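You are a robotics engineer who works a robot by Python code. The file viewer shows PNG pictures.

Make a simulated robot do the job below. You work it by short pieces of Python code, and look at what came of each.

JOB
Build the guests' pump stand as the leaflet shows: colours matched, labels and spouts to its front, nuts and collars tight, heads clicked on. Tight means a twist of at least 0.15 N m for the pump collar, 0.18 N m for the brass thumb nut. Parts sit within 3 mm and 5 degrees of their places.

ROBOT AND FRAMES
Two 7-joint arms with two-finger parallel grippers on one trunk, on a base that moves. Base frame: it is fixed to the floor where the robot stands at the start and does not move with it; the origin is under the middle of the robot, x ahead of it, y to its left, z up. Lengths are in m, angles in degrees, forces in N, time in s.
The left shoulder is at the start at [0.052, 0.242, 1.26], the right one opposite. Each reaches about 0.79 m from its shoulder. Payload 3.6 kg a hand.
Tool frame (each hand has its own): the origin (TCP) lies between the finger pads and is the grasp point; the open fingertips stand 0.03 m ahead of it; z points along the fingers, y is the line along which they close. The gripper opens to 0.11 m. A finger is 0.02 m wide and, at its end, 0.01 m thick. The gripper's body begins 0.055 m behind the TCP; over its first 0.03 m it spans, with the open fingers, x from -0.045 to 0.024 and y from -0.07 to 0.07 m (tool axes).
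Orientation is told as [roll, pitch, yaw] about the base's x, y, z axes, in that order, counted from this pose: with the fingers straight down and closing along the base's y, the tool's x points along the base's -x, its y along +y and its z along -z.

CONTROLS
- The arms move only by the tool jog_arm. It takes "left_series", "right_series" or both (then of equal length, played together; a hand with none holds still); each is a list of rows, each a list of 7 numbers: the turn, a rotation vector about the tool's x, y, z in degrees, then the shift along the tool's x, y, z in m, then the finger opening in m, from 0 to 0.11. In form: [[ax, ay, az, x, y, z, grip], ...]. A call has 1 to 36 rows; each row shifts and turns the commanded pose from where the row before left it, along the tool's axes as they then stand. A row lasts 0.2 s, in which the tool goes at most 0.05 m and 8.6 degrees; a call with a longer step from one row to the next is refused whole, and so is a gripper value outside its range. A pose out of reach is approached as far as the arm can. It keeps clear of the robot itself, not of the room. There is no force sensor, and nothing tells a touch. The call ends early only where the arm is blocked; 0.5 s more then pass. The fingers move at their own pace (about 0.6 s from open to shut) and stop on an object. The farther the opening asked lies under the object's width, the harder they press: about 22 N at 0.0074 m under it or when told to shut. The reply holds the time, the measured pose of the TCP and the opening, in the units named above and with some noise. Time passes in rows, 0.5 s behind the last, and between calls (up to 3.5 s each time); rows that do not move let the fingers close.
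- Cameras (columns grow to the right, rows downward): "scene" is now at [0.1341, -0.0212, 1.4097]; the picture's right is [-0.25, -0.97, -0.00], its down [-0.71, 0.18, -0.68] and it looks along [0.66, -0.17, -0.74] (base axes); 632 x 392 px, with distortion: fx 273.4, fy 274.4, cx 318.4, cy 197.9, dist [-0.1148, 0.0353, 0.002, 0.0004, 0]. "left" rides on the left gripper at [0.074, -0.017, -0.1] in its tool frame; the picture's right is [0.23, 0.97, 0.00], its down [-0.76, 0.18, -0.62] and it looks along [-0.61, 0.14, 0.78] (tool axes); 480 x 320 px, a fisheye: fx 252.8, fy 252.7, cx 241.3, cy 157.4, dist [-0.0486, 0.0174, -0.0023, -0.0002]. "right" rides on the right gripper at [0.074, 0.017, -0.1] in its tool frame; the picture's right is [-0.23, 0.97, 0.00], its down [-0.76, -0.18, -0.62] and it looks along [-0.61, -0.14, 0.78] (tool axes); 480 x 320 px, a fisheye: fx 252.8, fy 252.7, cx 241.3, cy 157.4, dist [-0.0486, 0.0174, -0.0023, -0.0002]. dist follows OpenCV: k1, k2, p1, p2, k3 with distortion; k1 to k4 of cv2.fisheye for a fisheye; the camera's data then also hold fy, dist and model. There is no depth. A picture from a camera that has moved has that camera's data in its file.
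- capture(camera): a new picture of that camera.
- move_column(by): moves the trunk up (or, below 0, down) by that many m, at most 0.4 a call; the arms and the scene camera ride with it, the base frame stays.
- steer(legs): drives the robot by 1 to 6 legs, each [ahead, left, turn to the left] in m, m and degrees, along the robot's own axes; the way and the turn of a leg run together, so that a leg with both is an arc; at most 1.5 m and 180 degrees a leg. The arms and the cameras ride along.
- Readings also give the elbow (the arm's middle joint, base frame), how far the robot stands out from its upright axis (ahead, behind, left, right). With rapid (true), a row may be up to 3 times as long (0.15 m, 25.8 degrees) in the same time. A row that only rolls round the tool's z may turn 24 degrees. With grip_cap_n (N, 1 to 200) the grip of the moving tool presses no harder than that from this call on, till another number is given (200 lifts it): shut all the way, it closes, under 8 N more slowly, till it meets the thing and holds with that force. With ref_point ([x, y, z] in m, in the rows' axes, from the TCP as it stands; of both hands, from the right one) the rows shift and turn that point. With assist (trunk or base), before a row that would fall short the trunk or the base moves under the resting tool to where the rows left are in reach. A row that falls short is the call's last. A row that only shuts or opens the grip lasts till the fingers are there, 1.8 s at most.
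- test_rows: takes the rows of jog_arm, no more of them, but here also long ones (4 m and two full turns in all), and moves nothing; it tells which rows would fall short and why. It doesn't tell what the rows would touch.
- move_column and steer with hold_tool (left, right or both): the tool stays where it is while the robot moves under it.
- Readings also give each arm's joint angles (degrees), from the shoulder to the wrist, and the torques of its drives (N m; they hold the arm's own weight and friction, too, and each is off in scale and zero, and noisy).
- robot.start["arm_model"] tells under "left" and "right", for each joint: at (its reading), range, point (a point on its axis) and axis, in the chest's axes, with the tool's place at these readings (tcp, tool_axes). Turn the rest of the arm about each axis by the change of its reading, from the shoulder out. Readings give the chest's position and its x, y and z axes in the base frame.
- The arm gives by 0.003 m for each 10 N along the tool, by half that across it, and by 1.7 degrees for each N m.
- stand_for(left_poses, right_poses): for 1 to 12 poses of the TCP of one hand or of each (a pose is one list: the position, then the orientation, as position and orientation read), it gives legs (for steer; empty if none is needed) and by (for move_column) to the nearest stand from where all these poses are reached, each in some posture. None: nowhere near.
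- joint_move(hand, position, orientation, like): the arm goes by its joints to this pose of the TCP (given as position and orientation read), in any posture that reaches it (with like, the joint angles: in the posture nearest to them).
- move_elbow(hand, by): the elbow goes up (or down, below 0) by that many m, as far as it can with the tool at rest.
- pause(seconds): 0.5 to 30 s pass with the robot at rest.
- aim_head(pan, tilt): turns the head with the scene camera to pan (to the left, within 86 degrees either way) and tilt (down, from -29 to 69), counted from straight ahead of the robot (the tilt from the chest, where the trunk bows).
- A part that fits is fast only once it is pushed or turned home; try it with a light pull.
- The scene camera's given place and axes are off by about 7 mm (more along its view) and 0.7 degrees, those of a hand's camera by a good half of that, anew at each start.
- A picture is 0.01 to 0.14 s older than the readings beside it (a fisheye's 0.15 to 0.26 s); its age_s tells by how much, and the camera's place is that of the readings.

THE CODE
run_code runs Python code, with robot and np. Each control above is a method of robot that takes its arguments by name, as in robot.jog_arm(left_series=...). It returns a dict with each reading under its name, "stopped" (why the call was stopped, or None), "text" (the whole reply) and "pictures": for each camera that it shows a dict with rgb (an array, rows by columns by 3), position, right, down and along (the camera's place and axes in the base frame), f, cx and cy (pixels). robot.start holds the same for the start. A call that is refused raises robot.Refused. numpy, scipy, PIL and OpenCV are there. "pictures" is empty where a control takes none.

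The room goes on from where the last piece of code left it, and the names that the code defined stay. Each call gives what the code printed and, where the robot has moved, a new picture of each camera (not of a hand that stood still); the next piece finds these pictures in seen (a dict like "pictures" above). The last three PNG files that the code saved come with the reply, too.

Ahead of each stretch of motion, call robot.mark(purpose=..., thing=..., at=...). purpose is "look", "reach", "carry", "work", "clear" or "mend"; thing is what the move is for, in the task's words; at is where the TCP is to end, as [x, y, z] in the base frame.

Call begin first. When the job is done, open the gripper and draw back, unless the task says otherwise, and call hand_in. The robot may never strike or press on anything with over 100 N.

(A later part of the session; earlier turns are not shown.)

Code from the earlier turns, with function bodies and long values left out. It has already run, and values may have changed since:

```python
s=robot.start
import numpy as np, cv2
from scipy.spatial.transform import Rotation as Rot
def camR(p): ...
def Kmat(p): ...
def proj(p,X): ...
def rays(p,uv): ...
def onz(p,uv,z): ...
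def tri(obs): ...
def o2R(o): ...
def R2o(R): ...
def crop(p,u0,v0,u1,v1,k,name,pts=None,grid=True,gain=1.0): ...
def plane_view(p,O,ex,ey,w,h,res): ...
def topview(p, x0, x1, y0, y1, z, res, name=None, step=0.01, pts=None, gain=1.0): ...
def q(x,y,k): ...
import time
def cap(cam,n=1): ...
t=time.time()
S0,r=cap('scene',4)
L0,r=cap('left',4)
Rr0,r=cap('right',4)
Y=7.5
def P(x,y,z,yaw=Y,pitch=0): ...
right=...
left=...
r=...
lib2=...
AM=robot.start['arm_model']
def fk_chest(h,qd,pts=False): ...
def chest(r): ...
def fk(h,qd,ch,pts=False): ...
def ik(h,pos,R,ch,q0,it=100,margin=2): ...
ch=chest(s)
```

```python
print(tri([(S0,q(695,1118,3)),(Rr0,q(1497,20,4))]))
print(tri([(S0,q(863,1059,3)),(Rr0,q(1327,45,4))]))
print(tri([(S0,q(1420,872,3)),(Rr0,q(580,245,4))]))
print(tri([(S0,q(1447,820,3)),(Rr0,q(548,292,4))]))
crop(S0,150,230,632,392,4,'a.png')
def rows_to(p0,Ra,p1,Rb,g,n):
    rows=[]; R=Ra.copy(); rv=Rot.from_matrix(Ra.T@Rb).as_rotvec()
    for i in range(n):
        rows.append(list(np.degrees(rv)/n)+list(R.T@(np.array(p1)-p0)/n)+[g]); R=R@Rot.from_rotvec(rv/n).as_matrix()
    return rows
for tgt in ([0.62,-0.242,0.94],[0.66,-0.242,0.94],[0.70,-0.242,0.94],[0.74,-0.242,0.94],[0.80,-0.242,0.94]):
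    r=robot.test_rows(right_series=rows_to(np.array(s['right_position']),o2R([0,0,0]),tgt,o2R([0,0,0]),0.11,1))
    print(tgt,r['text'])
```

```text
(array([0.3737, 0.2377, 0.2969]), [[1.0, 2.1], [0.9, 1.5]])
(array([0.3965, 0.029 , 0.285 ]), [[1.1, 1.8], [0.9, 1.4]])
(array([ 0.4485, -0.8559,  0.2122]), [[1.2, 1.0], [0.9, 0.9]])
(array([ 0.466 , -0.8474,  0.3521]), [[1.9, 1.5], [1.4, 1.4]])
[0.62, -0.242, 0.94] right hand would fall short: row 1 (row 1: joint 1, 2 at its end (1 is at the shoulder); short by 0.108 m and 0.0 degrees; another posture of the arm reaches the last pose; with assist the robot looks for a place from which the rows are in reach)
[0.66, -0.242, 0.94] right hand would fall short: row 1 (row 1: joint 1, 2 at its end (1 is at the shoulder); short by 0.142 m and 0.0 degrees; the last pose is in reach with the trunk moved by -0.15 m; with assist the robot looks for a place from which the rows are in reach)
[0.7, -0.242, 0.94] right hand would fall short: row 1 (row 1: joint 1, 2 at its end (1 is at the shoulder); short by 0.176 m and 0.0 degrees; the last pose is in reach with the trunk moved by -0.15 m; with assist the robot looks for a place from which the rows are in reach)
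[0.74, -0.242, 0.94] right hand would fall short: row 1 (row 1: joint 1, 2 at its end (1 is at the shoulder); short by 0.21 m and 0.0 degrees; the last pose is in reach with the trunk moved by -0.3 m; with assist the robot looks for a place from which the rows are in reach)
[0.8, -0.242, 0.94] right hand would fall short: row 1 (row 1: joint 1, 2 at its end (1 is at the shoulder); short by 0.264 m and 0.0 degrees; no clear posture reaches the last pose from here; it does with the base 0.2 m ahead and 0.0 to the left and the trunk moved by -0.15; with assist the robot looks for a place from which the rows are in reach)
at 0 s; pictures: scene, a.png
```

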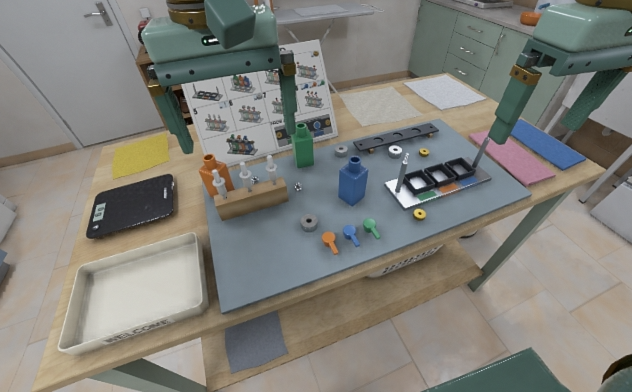

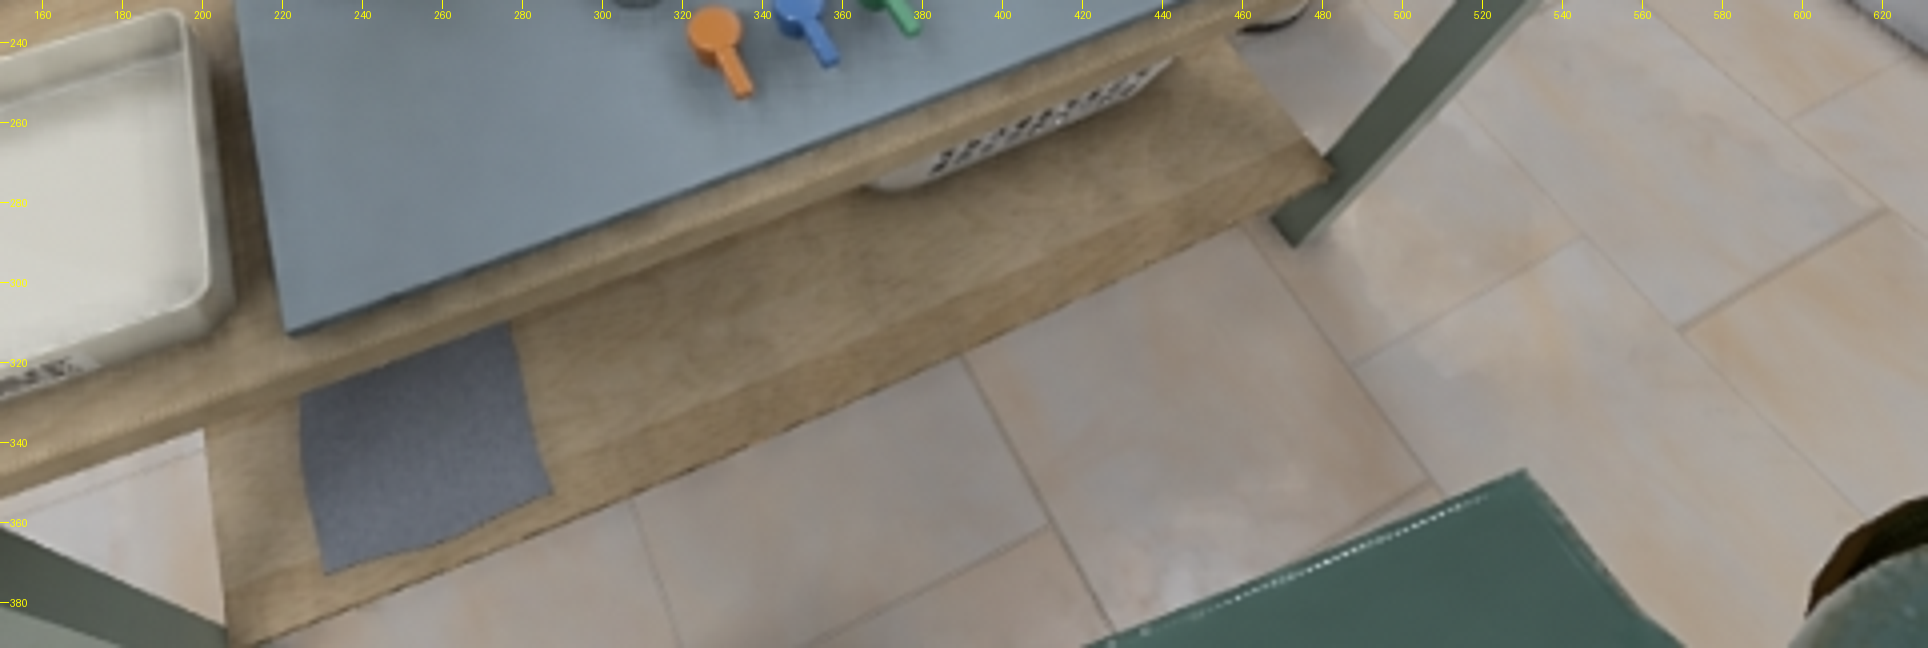

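```python
import re
for x in np.arange(0.63,0.81,0.015):
    tgt=[x,-0.242,0.94]
    r=robot.test_rows(right_series=rows_to(np.array(s['right_position']),o2R([0,0,0]),tgt,o2R([0,0,0]),0.11,1))
    print(round(x,3),r['text'].split(';')[2])
for x,y in [(0.7,-0.3),(0.75,-0.3),(0.8,-0.3),(0.85,-0.3),(0.9,-0.3),(0.95,-0.3),(0.8,-0.5),(0.85,-0.5),(0.9,-0.5)]:
    r=robot.stand_for(right_poses=[P(x,y-0.242,1.0)],left_poses=[P(x-0.06,y+0.242,1.0)]); print(x,y,r['legs'],r['by'])
```

```text
0.63  another posture of the arm reaches the last pose
0.645  the last pose is in reach with the trunk moved by -0.15 m
0.66  the last pose is in reach with the trunk moved by -0.15 m
0.675  the last pose is in reach with the trunk moved by -0.2 m
0.69  the last pose is in reach with the trunk moved by -0.15 m
0.705  the last pose is in reach with the trunk moved by -0.2 m
0.72  the last pose is in reach with the trunk moved by -0.2 m
0.735  the last pose is in reach with the trunk moved by -0.25 m
0.75  the last pose is in reach with the trunk moved by -0.35 m
0.765  no clear posture reaches the last pose from here
0.78  no clear posture reaches the last pose from here
0.795  no clear posture reaches the last pose from here
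0.81  no clear posture reaches the last pose from here
0.7 -0.3 [[0.15, -0.225, 0.0]] -0.1
0.75 -0.3 [[0.15, -0.375, 0.0]] -0.2
0.8 -0.3 [[0.15, -0.375, 0.0]] -0.2
0.85 -0.3 None None
0.9 -0.3 None None
0.95 -0.3 None None
0.8 -0.5 [[0.15, -0.45, 0.0]] -0.2
0.85 -0.5 None None
0.9 -0.5 None None
at 0 s; pictures: scene
```

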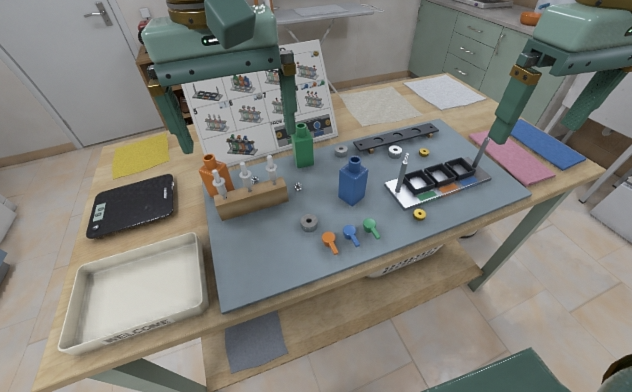

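```python
PICS=[]   # all pictures with the readings of their moment
def keep(r,tag,cams=('scene','left','right')):
    out={}
    for c,p in r['pictures'].items():
        if c in cams:
            p=dict(p); p['cam']=c; p['tag']=tag; p['rd']={k:v for k,v in r.items() if k not in('pictures','text')}
            PICS.append(p); out[c]=p
    return out
for p,c in((S0,'scene'),(L0,'left'),(Rr0,'right')):
    p['tag']='start'; p['rd']={k:v for k,v in s.items() if k not in('pictures','text')}; PICS.append(p)
print('grain',np.abs(S0['rgb'].astype(float)-s['pictures']['scene']['rgb']).mean())
th=np.radians(7.5); u,v=0.11,-0.50
d=np.array([u*np.cos(th)-v*np.sin(th),u*np.sin(th)+v*np.cos(th)])
V=np.array([[np.sin(th)/th,-(1-np.cos(th))/th],[(1-np.cos(th))/th,np.sin(th)/th]])
al=np.linalg.solve(V,d); print(d,al)
robot.mark(purpose='reach',thing='pump stand and its parts',at=[0.584,-0.427,1.25])
r=robot.steer(legs=[[float(al[0]),float(al[1]),7.5]]); print(r['text']); A1=keep(r,'steer'); print(list(A1))
r=robot.aim_head(pan=14,tilt=38); print(r['text']); A2=keep(r,'head'); print(list(A2))
```

```text
grain 0.6481932963058641
[ 0.1743 -0.4814] [ 0.1426 -0.4921]
time: 3.3
left_position: [0.5818, -0.4274, 1.2497]
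left_orientation: [0.1, -0.1, 7.2]
left_gripper_width: 0.11
left_joint angles: [127.9, 11.0, -97.8, 88.9, 157.4, -109.4, 110.9]
left_joint torques: [12.98, -0.51, 4.22, -3.25, 0.05, 0.14, 0.24]
left_elbow: [0.4551, -0.1676, 1.4251]
right_position: [0.5351, -0.7835, 1.2542]
right_orientation: [0.0, 0.0, 7.2]
right_gripper_width: 0.1099
right_joint angles: [11.3, 136.9, 5.5, 121.6, 163.9, -91.3, 52.4]
right_joint torques: [5.69, 7.09, 4.63, -4.4, -0.04, -0.04, 0.06]
right_elbow: [0.2816, -0.9223, 1.4929]
trunk travel left (down, up): [-0.375, 0.388]
robot x, y, heading: [0.1754, -0.4747, 7.1]
stands out: [0.467, 0.28, 0.334, 0.529]
chest position: [0.2049, -0.4742, 1.261]
chest axes: [[0.9884, 0.1229, -0.0891], [-0.1234, 0.9924, -0.0004], [0.0884, 0.0114, 0.996]]
head pan, tilt: [-14.3, 47.3]
[]
time: 4.6
left_position: [0.5819, -0.4278, 1.2496]
left_orientation: [0.1, -0.1, 7.2]
left_gripper_width: 0.11
left_joint angles: [127.9, 11.0, -97.8, 88.9, 157.4, -109.4, 110.9]
left_joint torques: [13.21, -1.0, 4.21, -3.53, 0.08, 0.05, 0.27]
left_elbow: [0.4526, -0.1692, 1.4237]
right_position: [0.5351, -0.7839, 1.2539]
right_orientation: [0.1, 0.1, 7.2]
right_gripper_width: 0.1099
right_joint angles: [11.3, 136.9, 5.5, 121.6, 163.9, -91.3, 52.4]
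right_joint torques: [5.88, 6.64, 4.55, -4.76, 0.01, -0.07, 0.0]
right_elbow: [0.2868, -0.9203, 1.4882]
trunk travel left (down, up): [-0.375, 0.388]
robot x, y, heading: [0.1752, -0.4744, 7.1]
stands out: [0.468, 0.28, 0.333, 0.53]
chest position: [0.205, -0.4746, 1.2609]
chest axes: [[0.9884, 0.1228, -0.0893], [-0.1233, 0.9924, 0.0001], [0.0886, 0.0109, 0.996]]
head pan, tilt: [14.1, 38.1]
[]
at 5 s; pictures: scene, right, left
```

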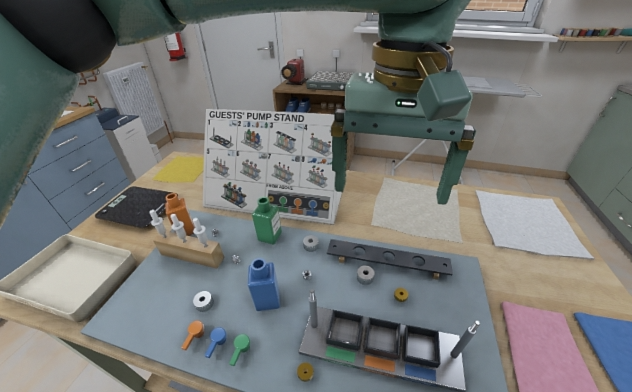

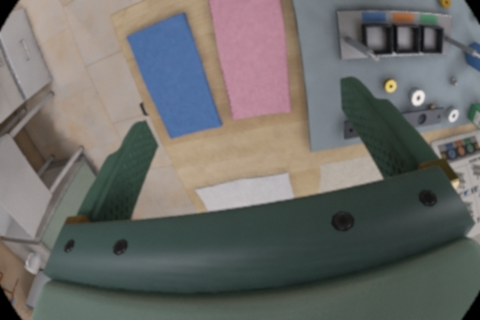

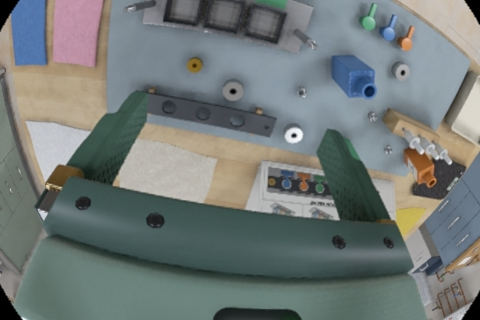

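```python
LAST=r
def snap(tag,cams=('scene','left','right'),n=3):
    out={}
    for c in cams:
        p,_=cap(c,n); p['tag']=tag; p['rd']={k:v for k,v in LAST.items() if k not in('pictures','text')}
        PICS.append(p); out[c]=p
    return out
B=snap('B',n=4)
for c,p in B.items(): print(c,p['position'],p['along'],p['spread'],seen[c]['position'])
crop(B['scene'],195,100,350,230,10,'a.png')
crop(B['scene'],120,180,500,392,5,'b.png')
crop(B['left'],100,0,480,230,5,'c.png')
```

```text
scene [ 0.311  -0.4379  1.4241] [ 0.7338  0.2841 -0.6171] [0. 0. 0.] [ 0.311  -0.4379  1.4241]
left [ 0.5107 -0.4527  1.3499] [ 0.5862  0.2158 -0.7808] [0. 0. 0.] [ 0.5107 -0.4527  1.3499]
right [ 0.4606 -0.7762  1.3556] [ 0.6197 -0.0641 -0.7822] [0. 0. 0.] [ 0.4606 -0.7762  1.3556]
at 5 s; pictures: a.png, b.png, c.png
```

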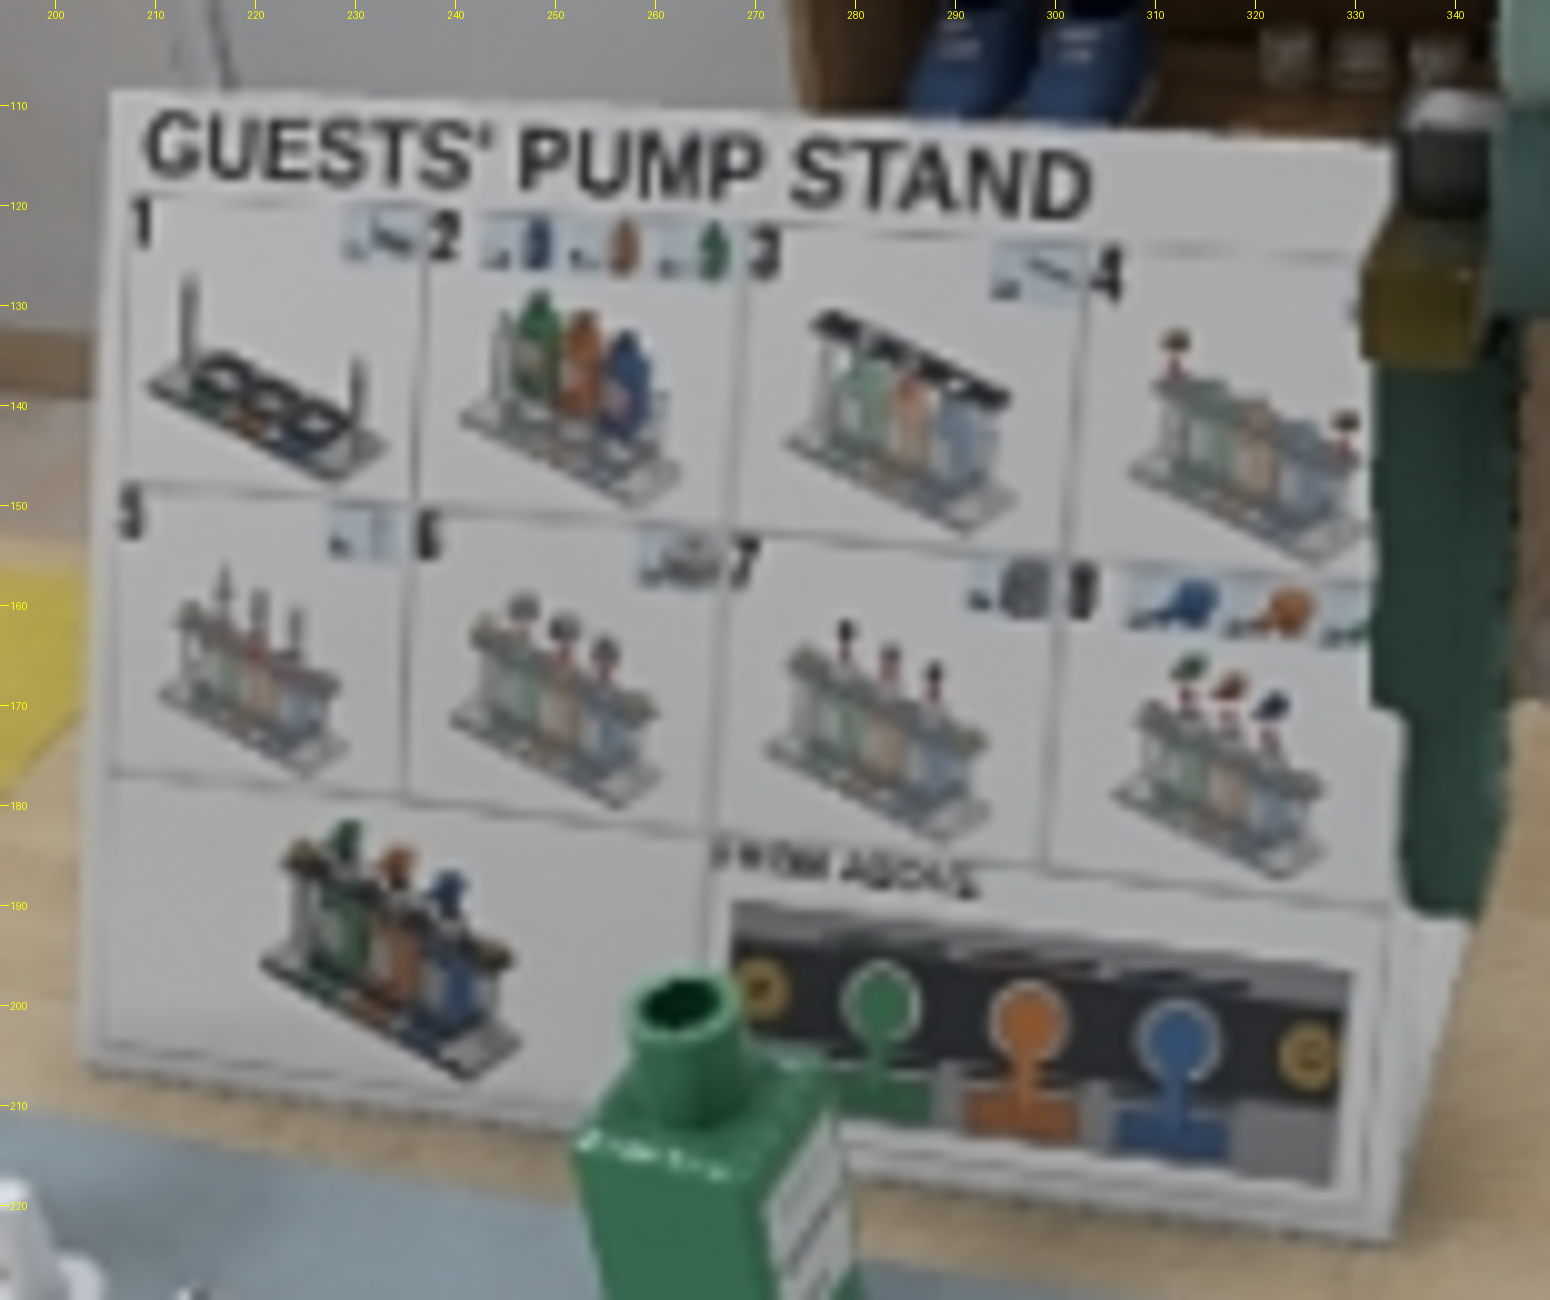

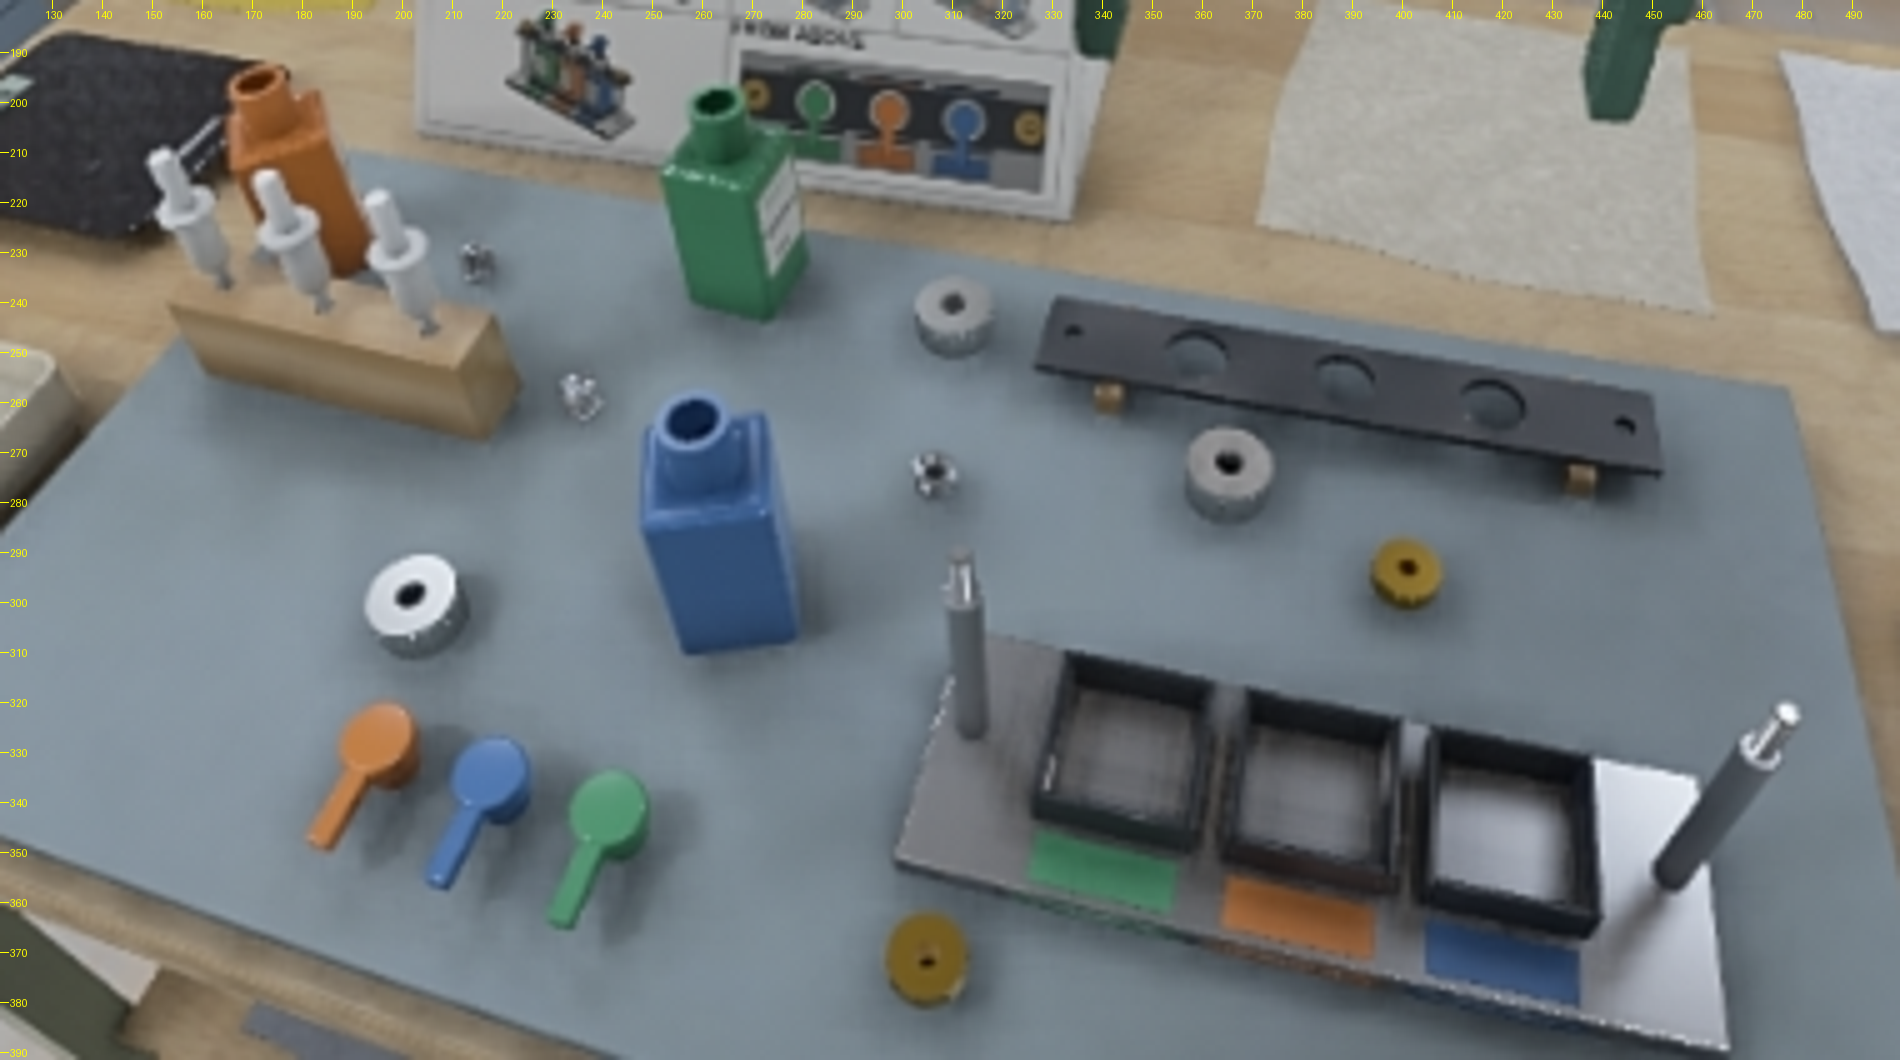

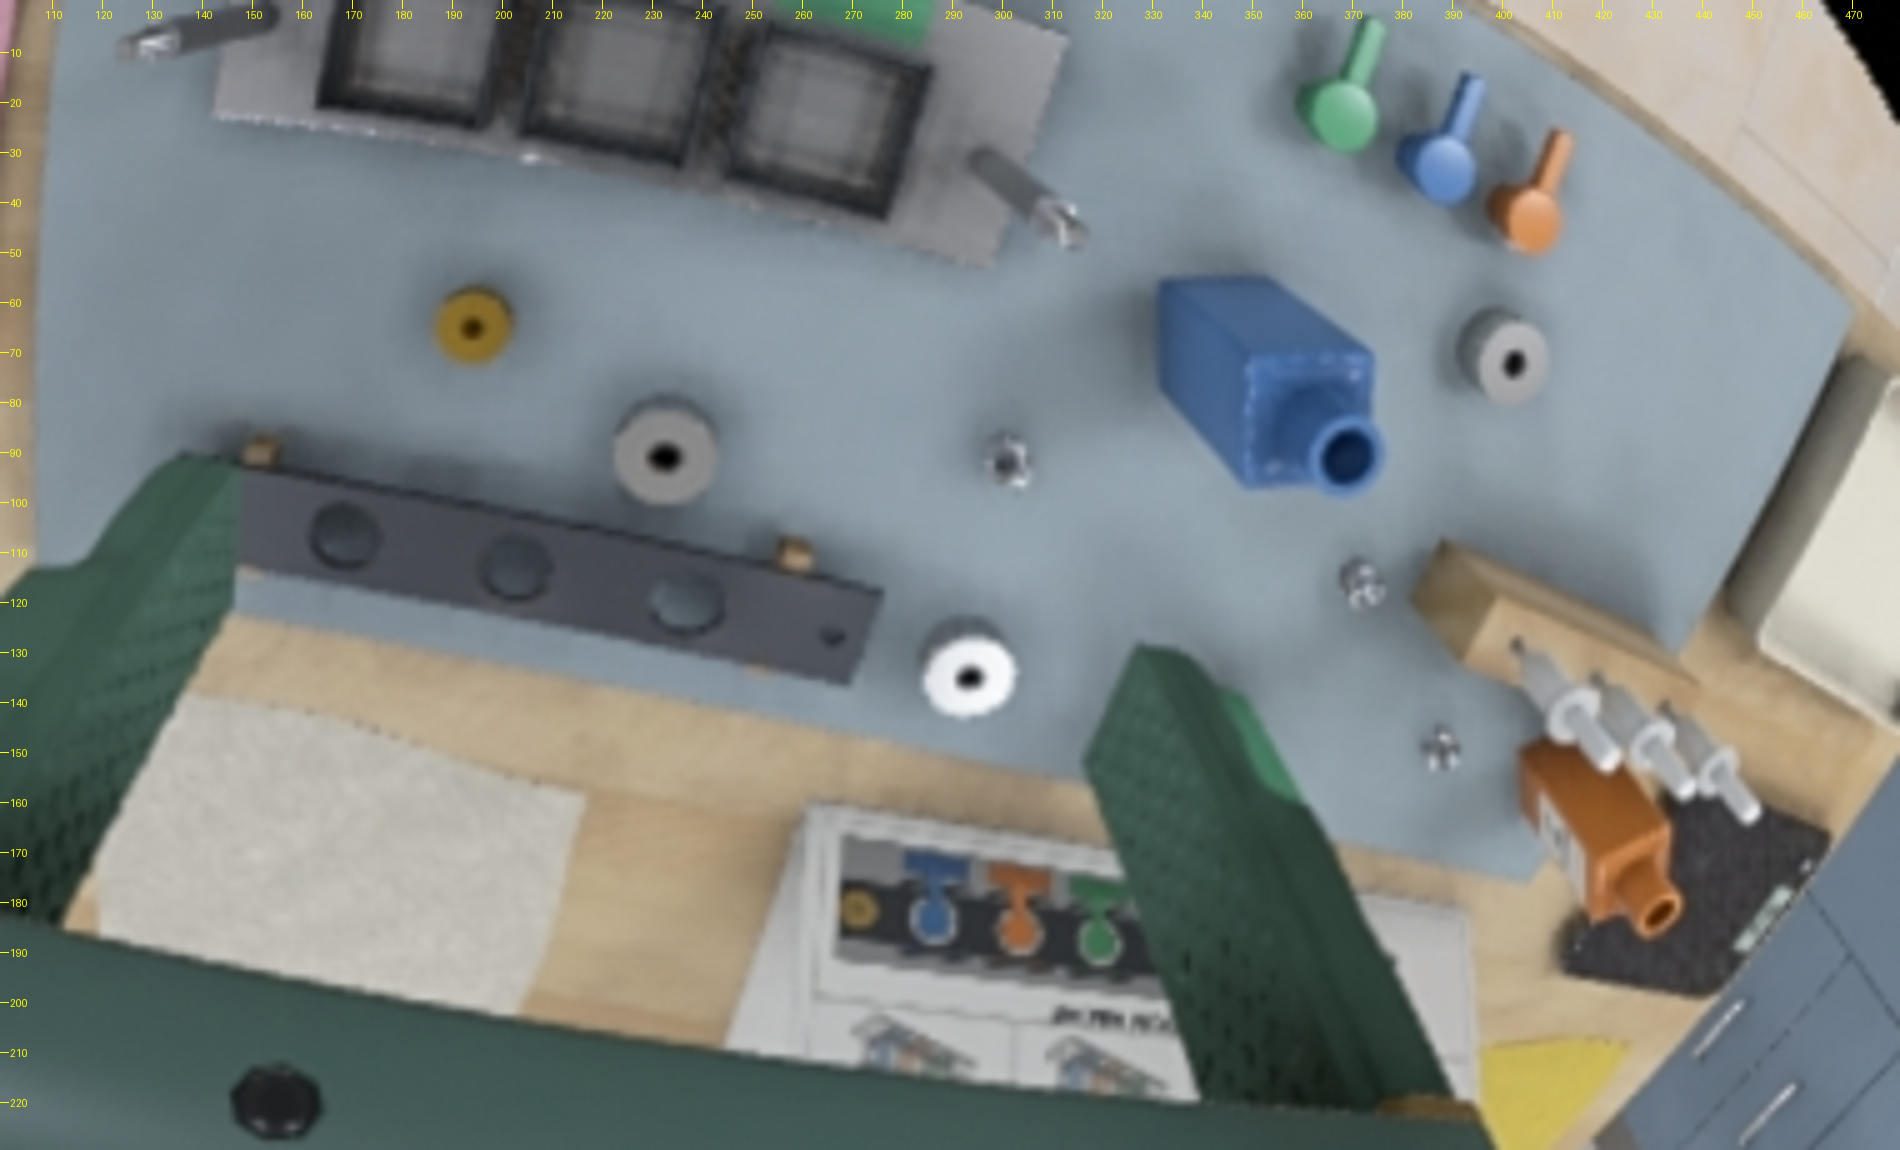

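```python
robot.mark(purpose='reach',thing='bottles',at=[0.582,-0.428,1.16])
LAST=robot.move_column(by=-0.09); print(LAST['text'])
C=snap('C',n=3)
crop(C['scene'],100,130,520,392,4,'b.png')
crop(C['left'],60,0,480,230,4,'c.png')
```

```text
time: 6.3
left_position: [0.5814, -0.4272, 1.161]
left_orientation: [0.0, -0.2, 7.3]
left_gripper_width: 0.11
left_joint angles: [138.5, 11.5, -102.5, 94.7, 159.5, -101.9, 108.8]
left_joint torques: [11.67, -0.74, 3.57, -4.2, 0.0, 0.14, 0.23]
left_elbow: [0.4572, -0.164, 1.3574]
right_position: [0.536, -0.7832, 1.1653]
right_orientation: [0.0, -0.1, 7.2]
right_gripper_width: 0.1099
right_joint angles: [21.8, 131.4, 5.4, 126.1, 163.8, -97.4, 59.5]
right_joint torques: [4.24, 6.39, 4.75, -4.22, -0.07, 0.0, 0.02]
right_elbow: [0.2958, -0.9384, 1.3775]
trunk travel left (down, up): [-0.285, 0.478]
robot x, y, heading: [0.1752, -0.4744, 7.1]
stands out: [0.465, 0.28, 0.336, 0.552]
chest position: [0.2305, -0.4705, 1.171]
chest axes: [[0.9794, 0.1217, -0.1611], [-0.1233, 0.9924, -0.0001], [0.1598, 0.02, 0.9869]]
head pan, tilt: [14.1, 38.1]
at 6 s; pictures: scene, right, left, b.png, c.png
```

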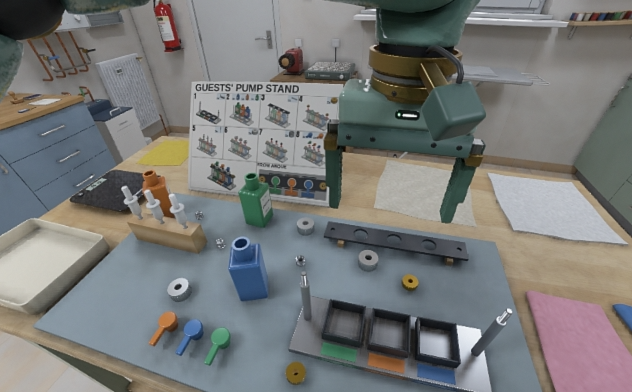

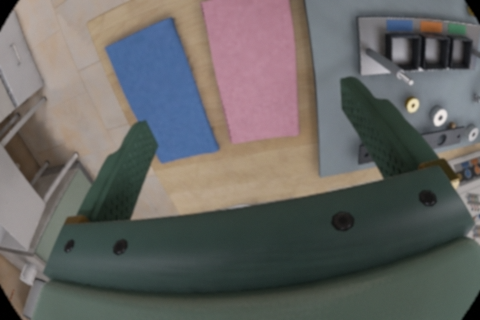

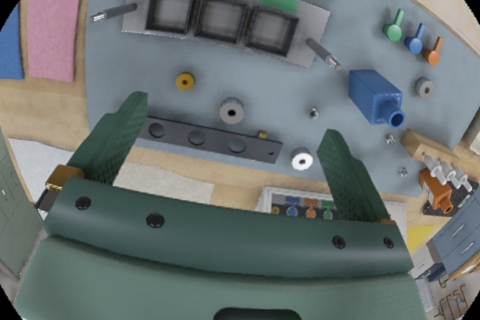

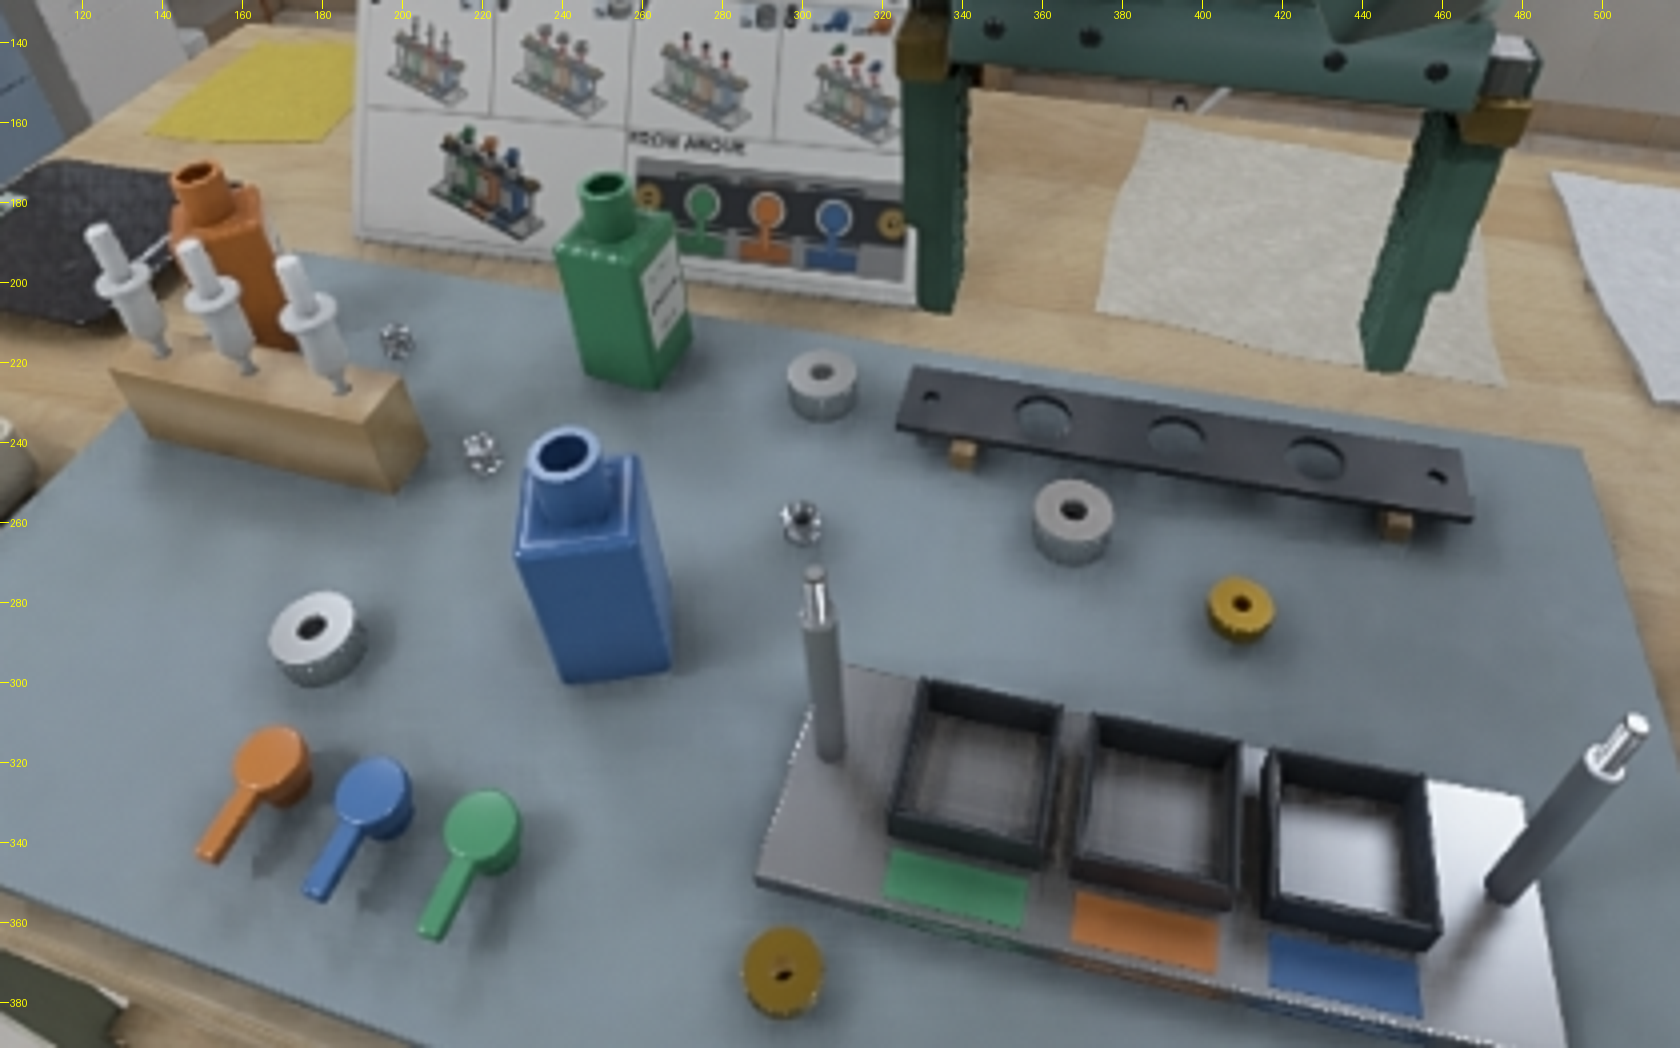

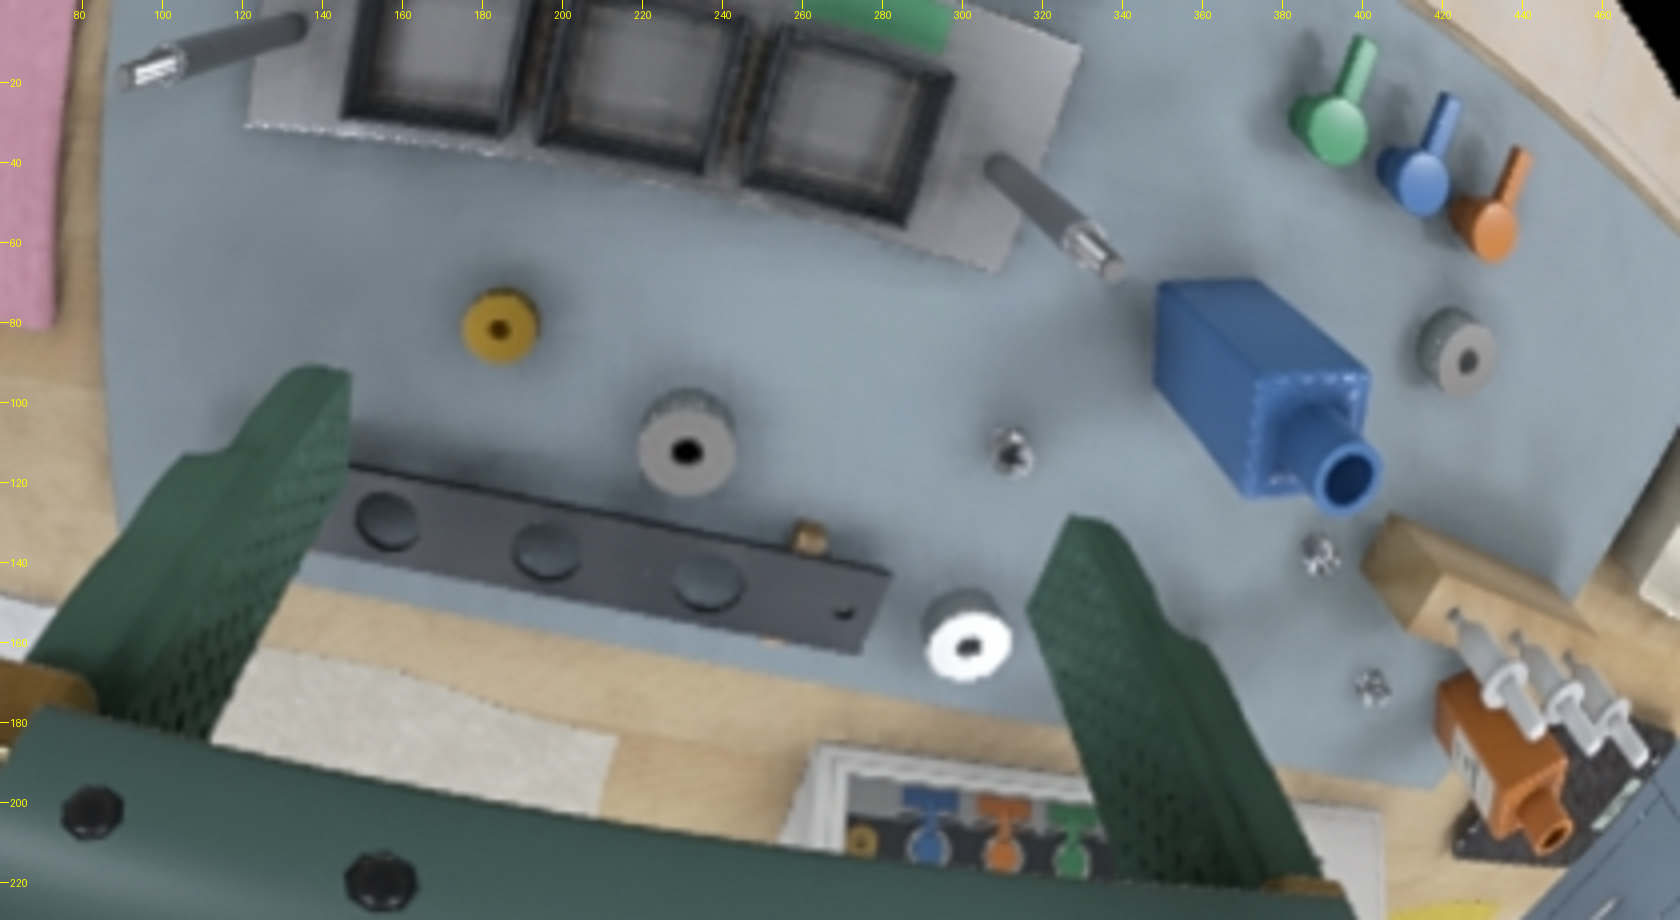

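```python
def tcp_of(p,h=None):
    h=h or p['cam']; rd=p['rd']
    return np.array(rd[h+'_position']),o2R(rd[h+'_orientation'])
p=C['left']; t,R=tcp_of(p)
print(R.T@(p['position']-t)); print(R.T@camR(p))
for pp in (L0,B['left'],Rr0,B['right'],C['right']):
    t_,R_=tcp_of(pp); print(R_.T@(pp['position']-t_), (R_.T@camR(pp)).ravel())
pts=[t+R@np.array([x,y,z]) for x in(-.01,.01) for y in(-.055,.055,-.065,.065) for z in(0.03,0.0)]
uv=proj(p,pts)
crop(p,60,70,420,220,5,'a.png',pts=uv,gain=1.5)
p=C['right']; t,R=tcp_of(p)
pts=[t+R@np.array([x,y,z]) for x in(-.01,.01) for y in(-.055,.055,-.065,.065) for z in(0.03,0.0)]
crop(p,60,60,440,220,5,'b.png',pts=proj(p,pts),gain=1.5)
crop(C['scene'],310,30,500,230,6,'c.png',gain=1.3,pts=proj(C['scene'],[tcp_of(C['left'])[0]+tcp_of(C['left'])[1]@np.array([x,y,z]) for x in(-.01,.01) for y in(-.055,.055,-.065,.065) for z in(0.03,0.0)]))
```

```text
[ 0.0738 -0.0175 -0.1005]
[[ 0.2245 -0.7618 -0.6076]
 [ 0.9744  0.1744  0.1414]
 [-0.0018 -0.6238  0.7815]]
[ 0.074  -0.0158 -0.1002] [ 0.2265 -0.7626 -0.6058  0.974   0.1761  0.1424 -0.0019 -0.6223  0.7827]
[ 0.0736 -0.0156 -0.1005] [ 0.2249 -0.7619 -0.6073  0.9744  0.1766  0.1393  0.0011 -0.6232  0.7821]
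[ 0.0739  0.017  -0.1006] [-0.2267 -0.7631 -0.6053  0.974  -0.1776 -0.141   0.0001 -0.6215  0.7835]
[ 0.0731  0.0172 -0.1015] [-0.2271 -0.7606 -0.6081  0.9739 -0.1766 -0.1426  0.0011 -0.6246  0.7809]
[ 0.0754  0.016  -0.0996] [-0.2262 -0.7623 -0.6065  0.974  -0.1765 -0.1413  0.0007 -0.6227  0.7824]
at 6 s; pictures: a.png, b.png, c.png
```

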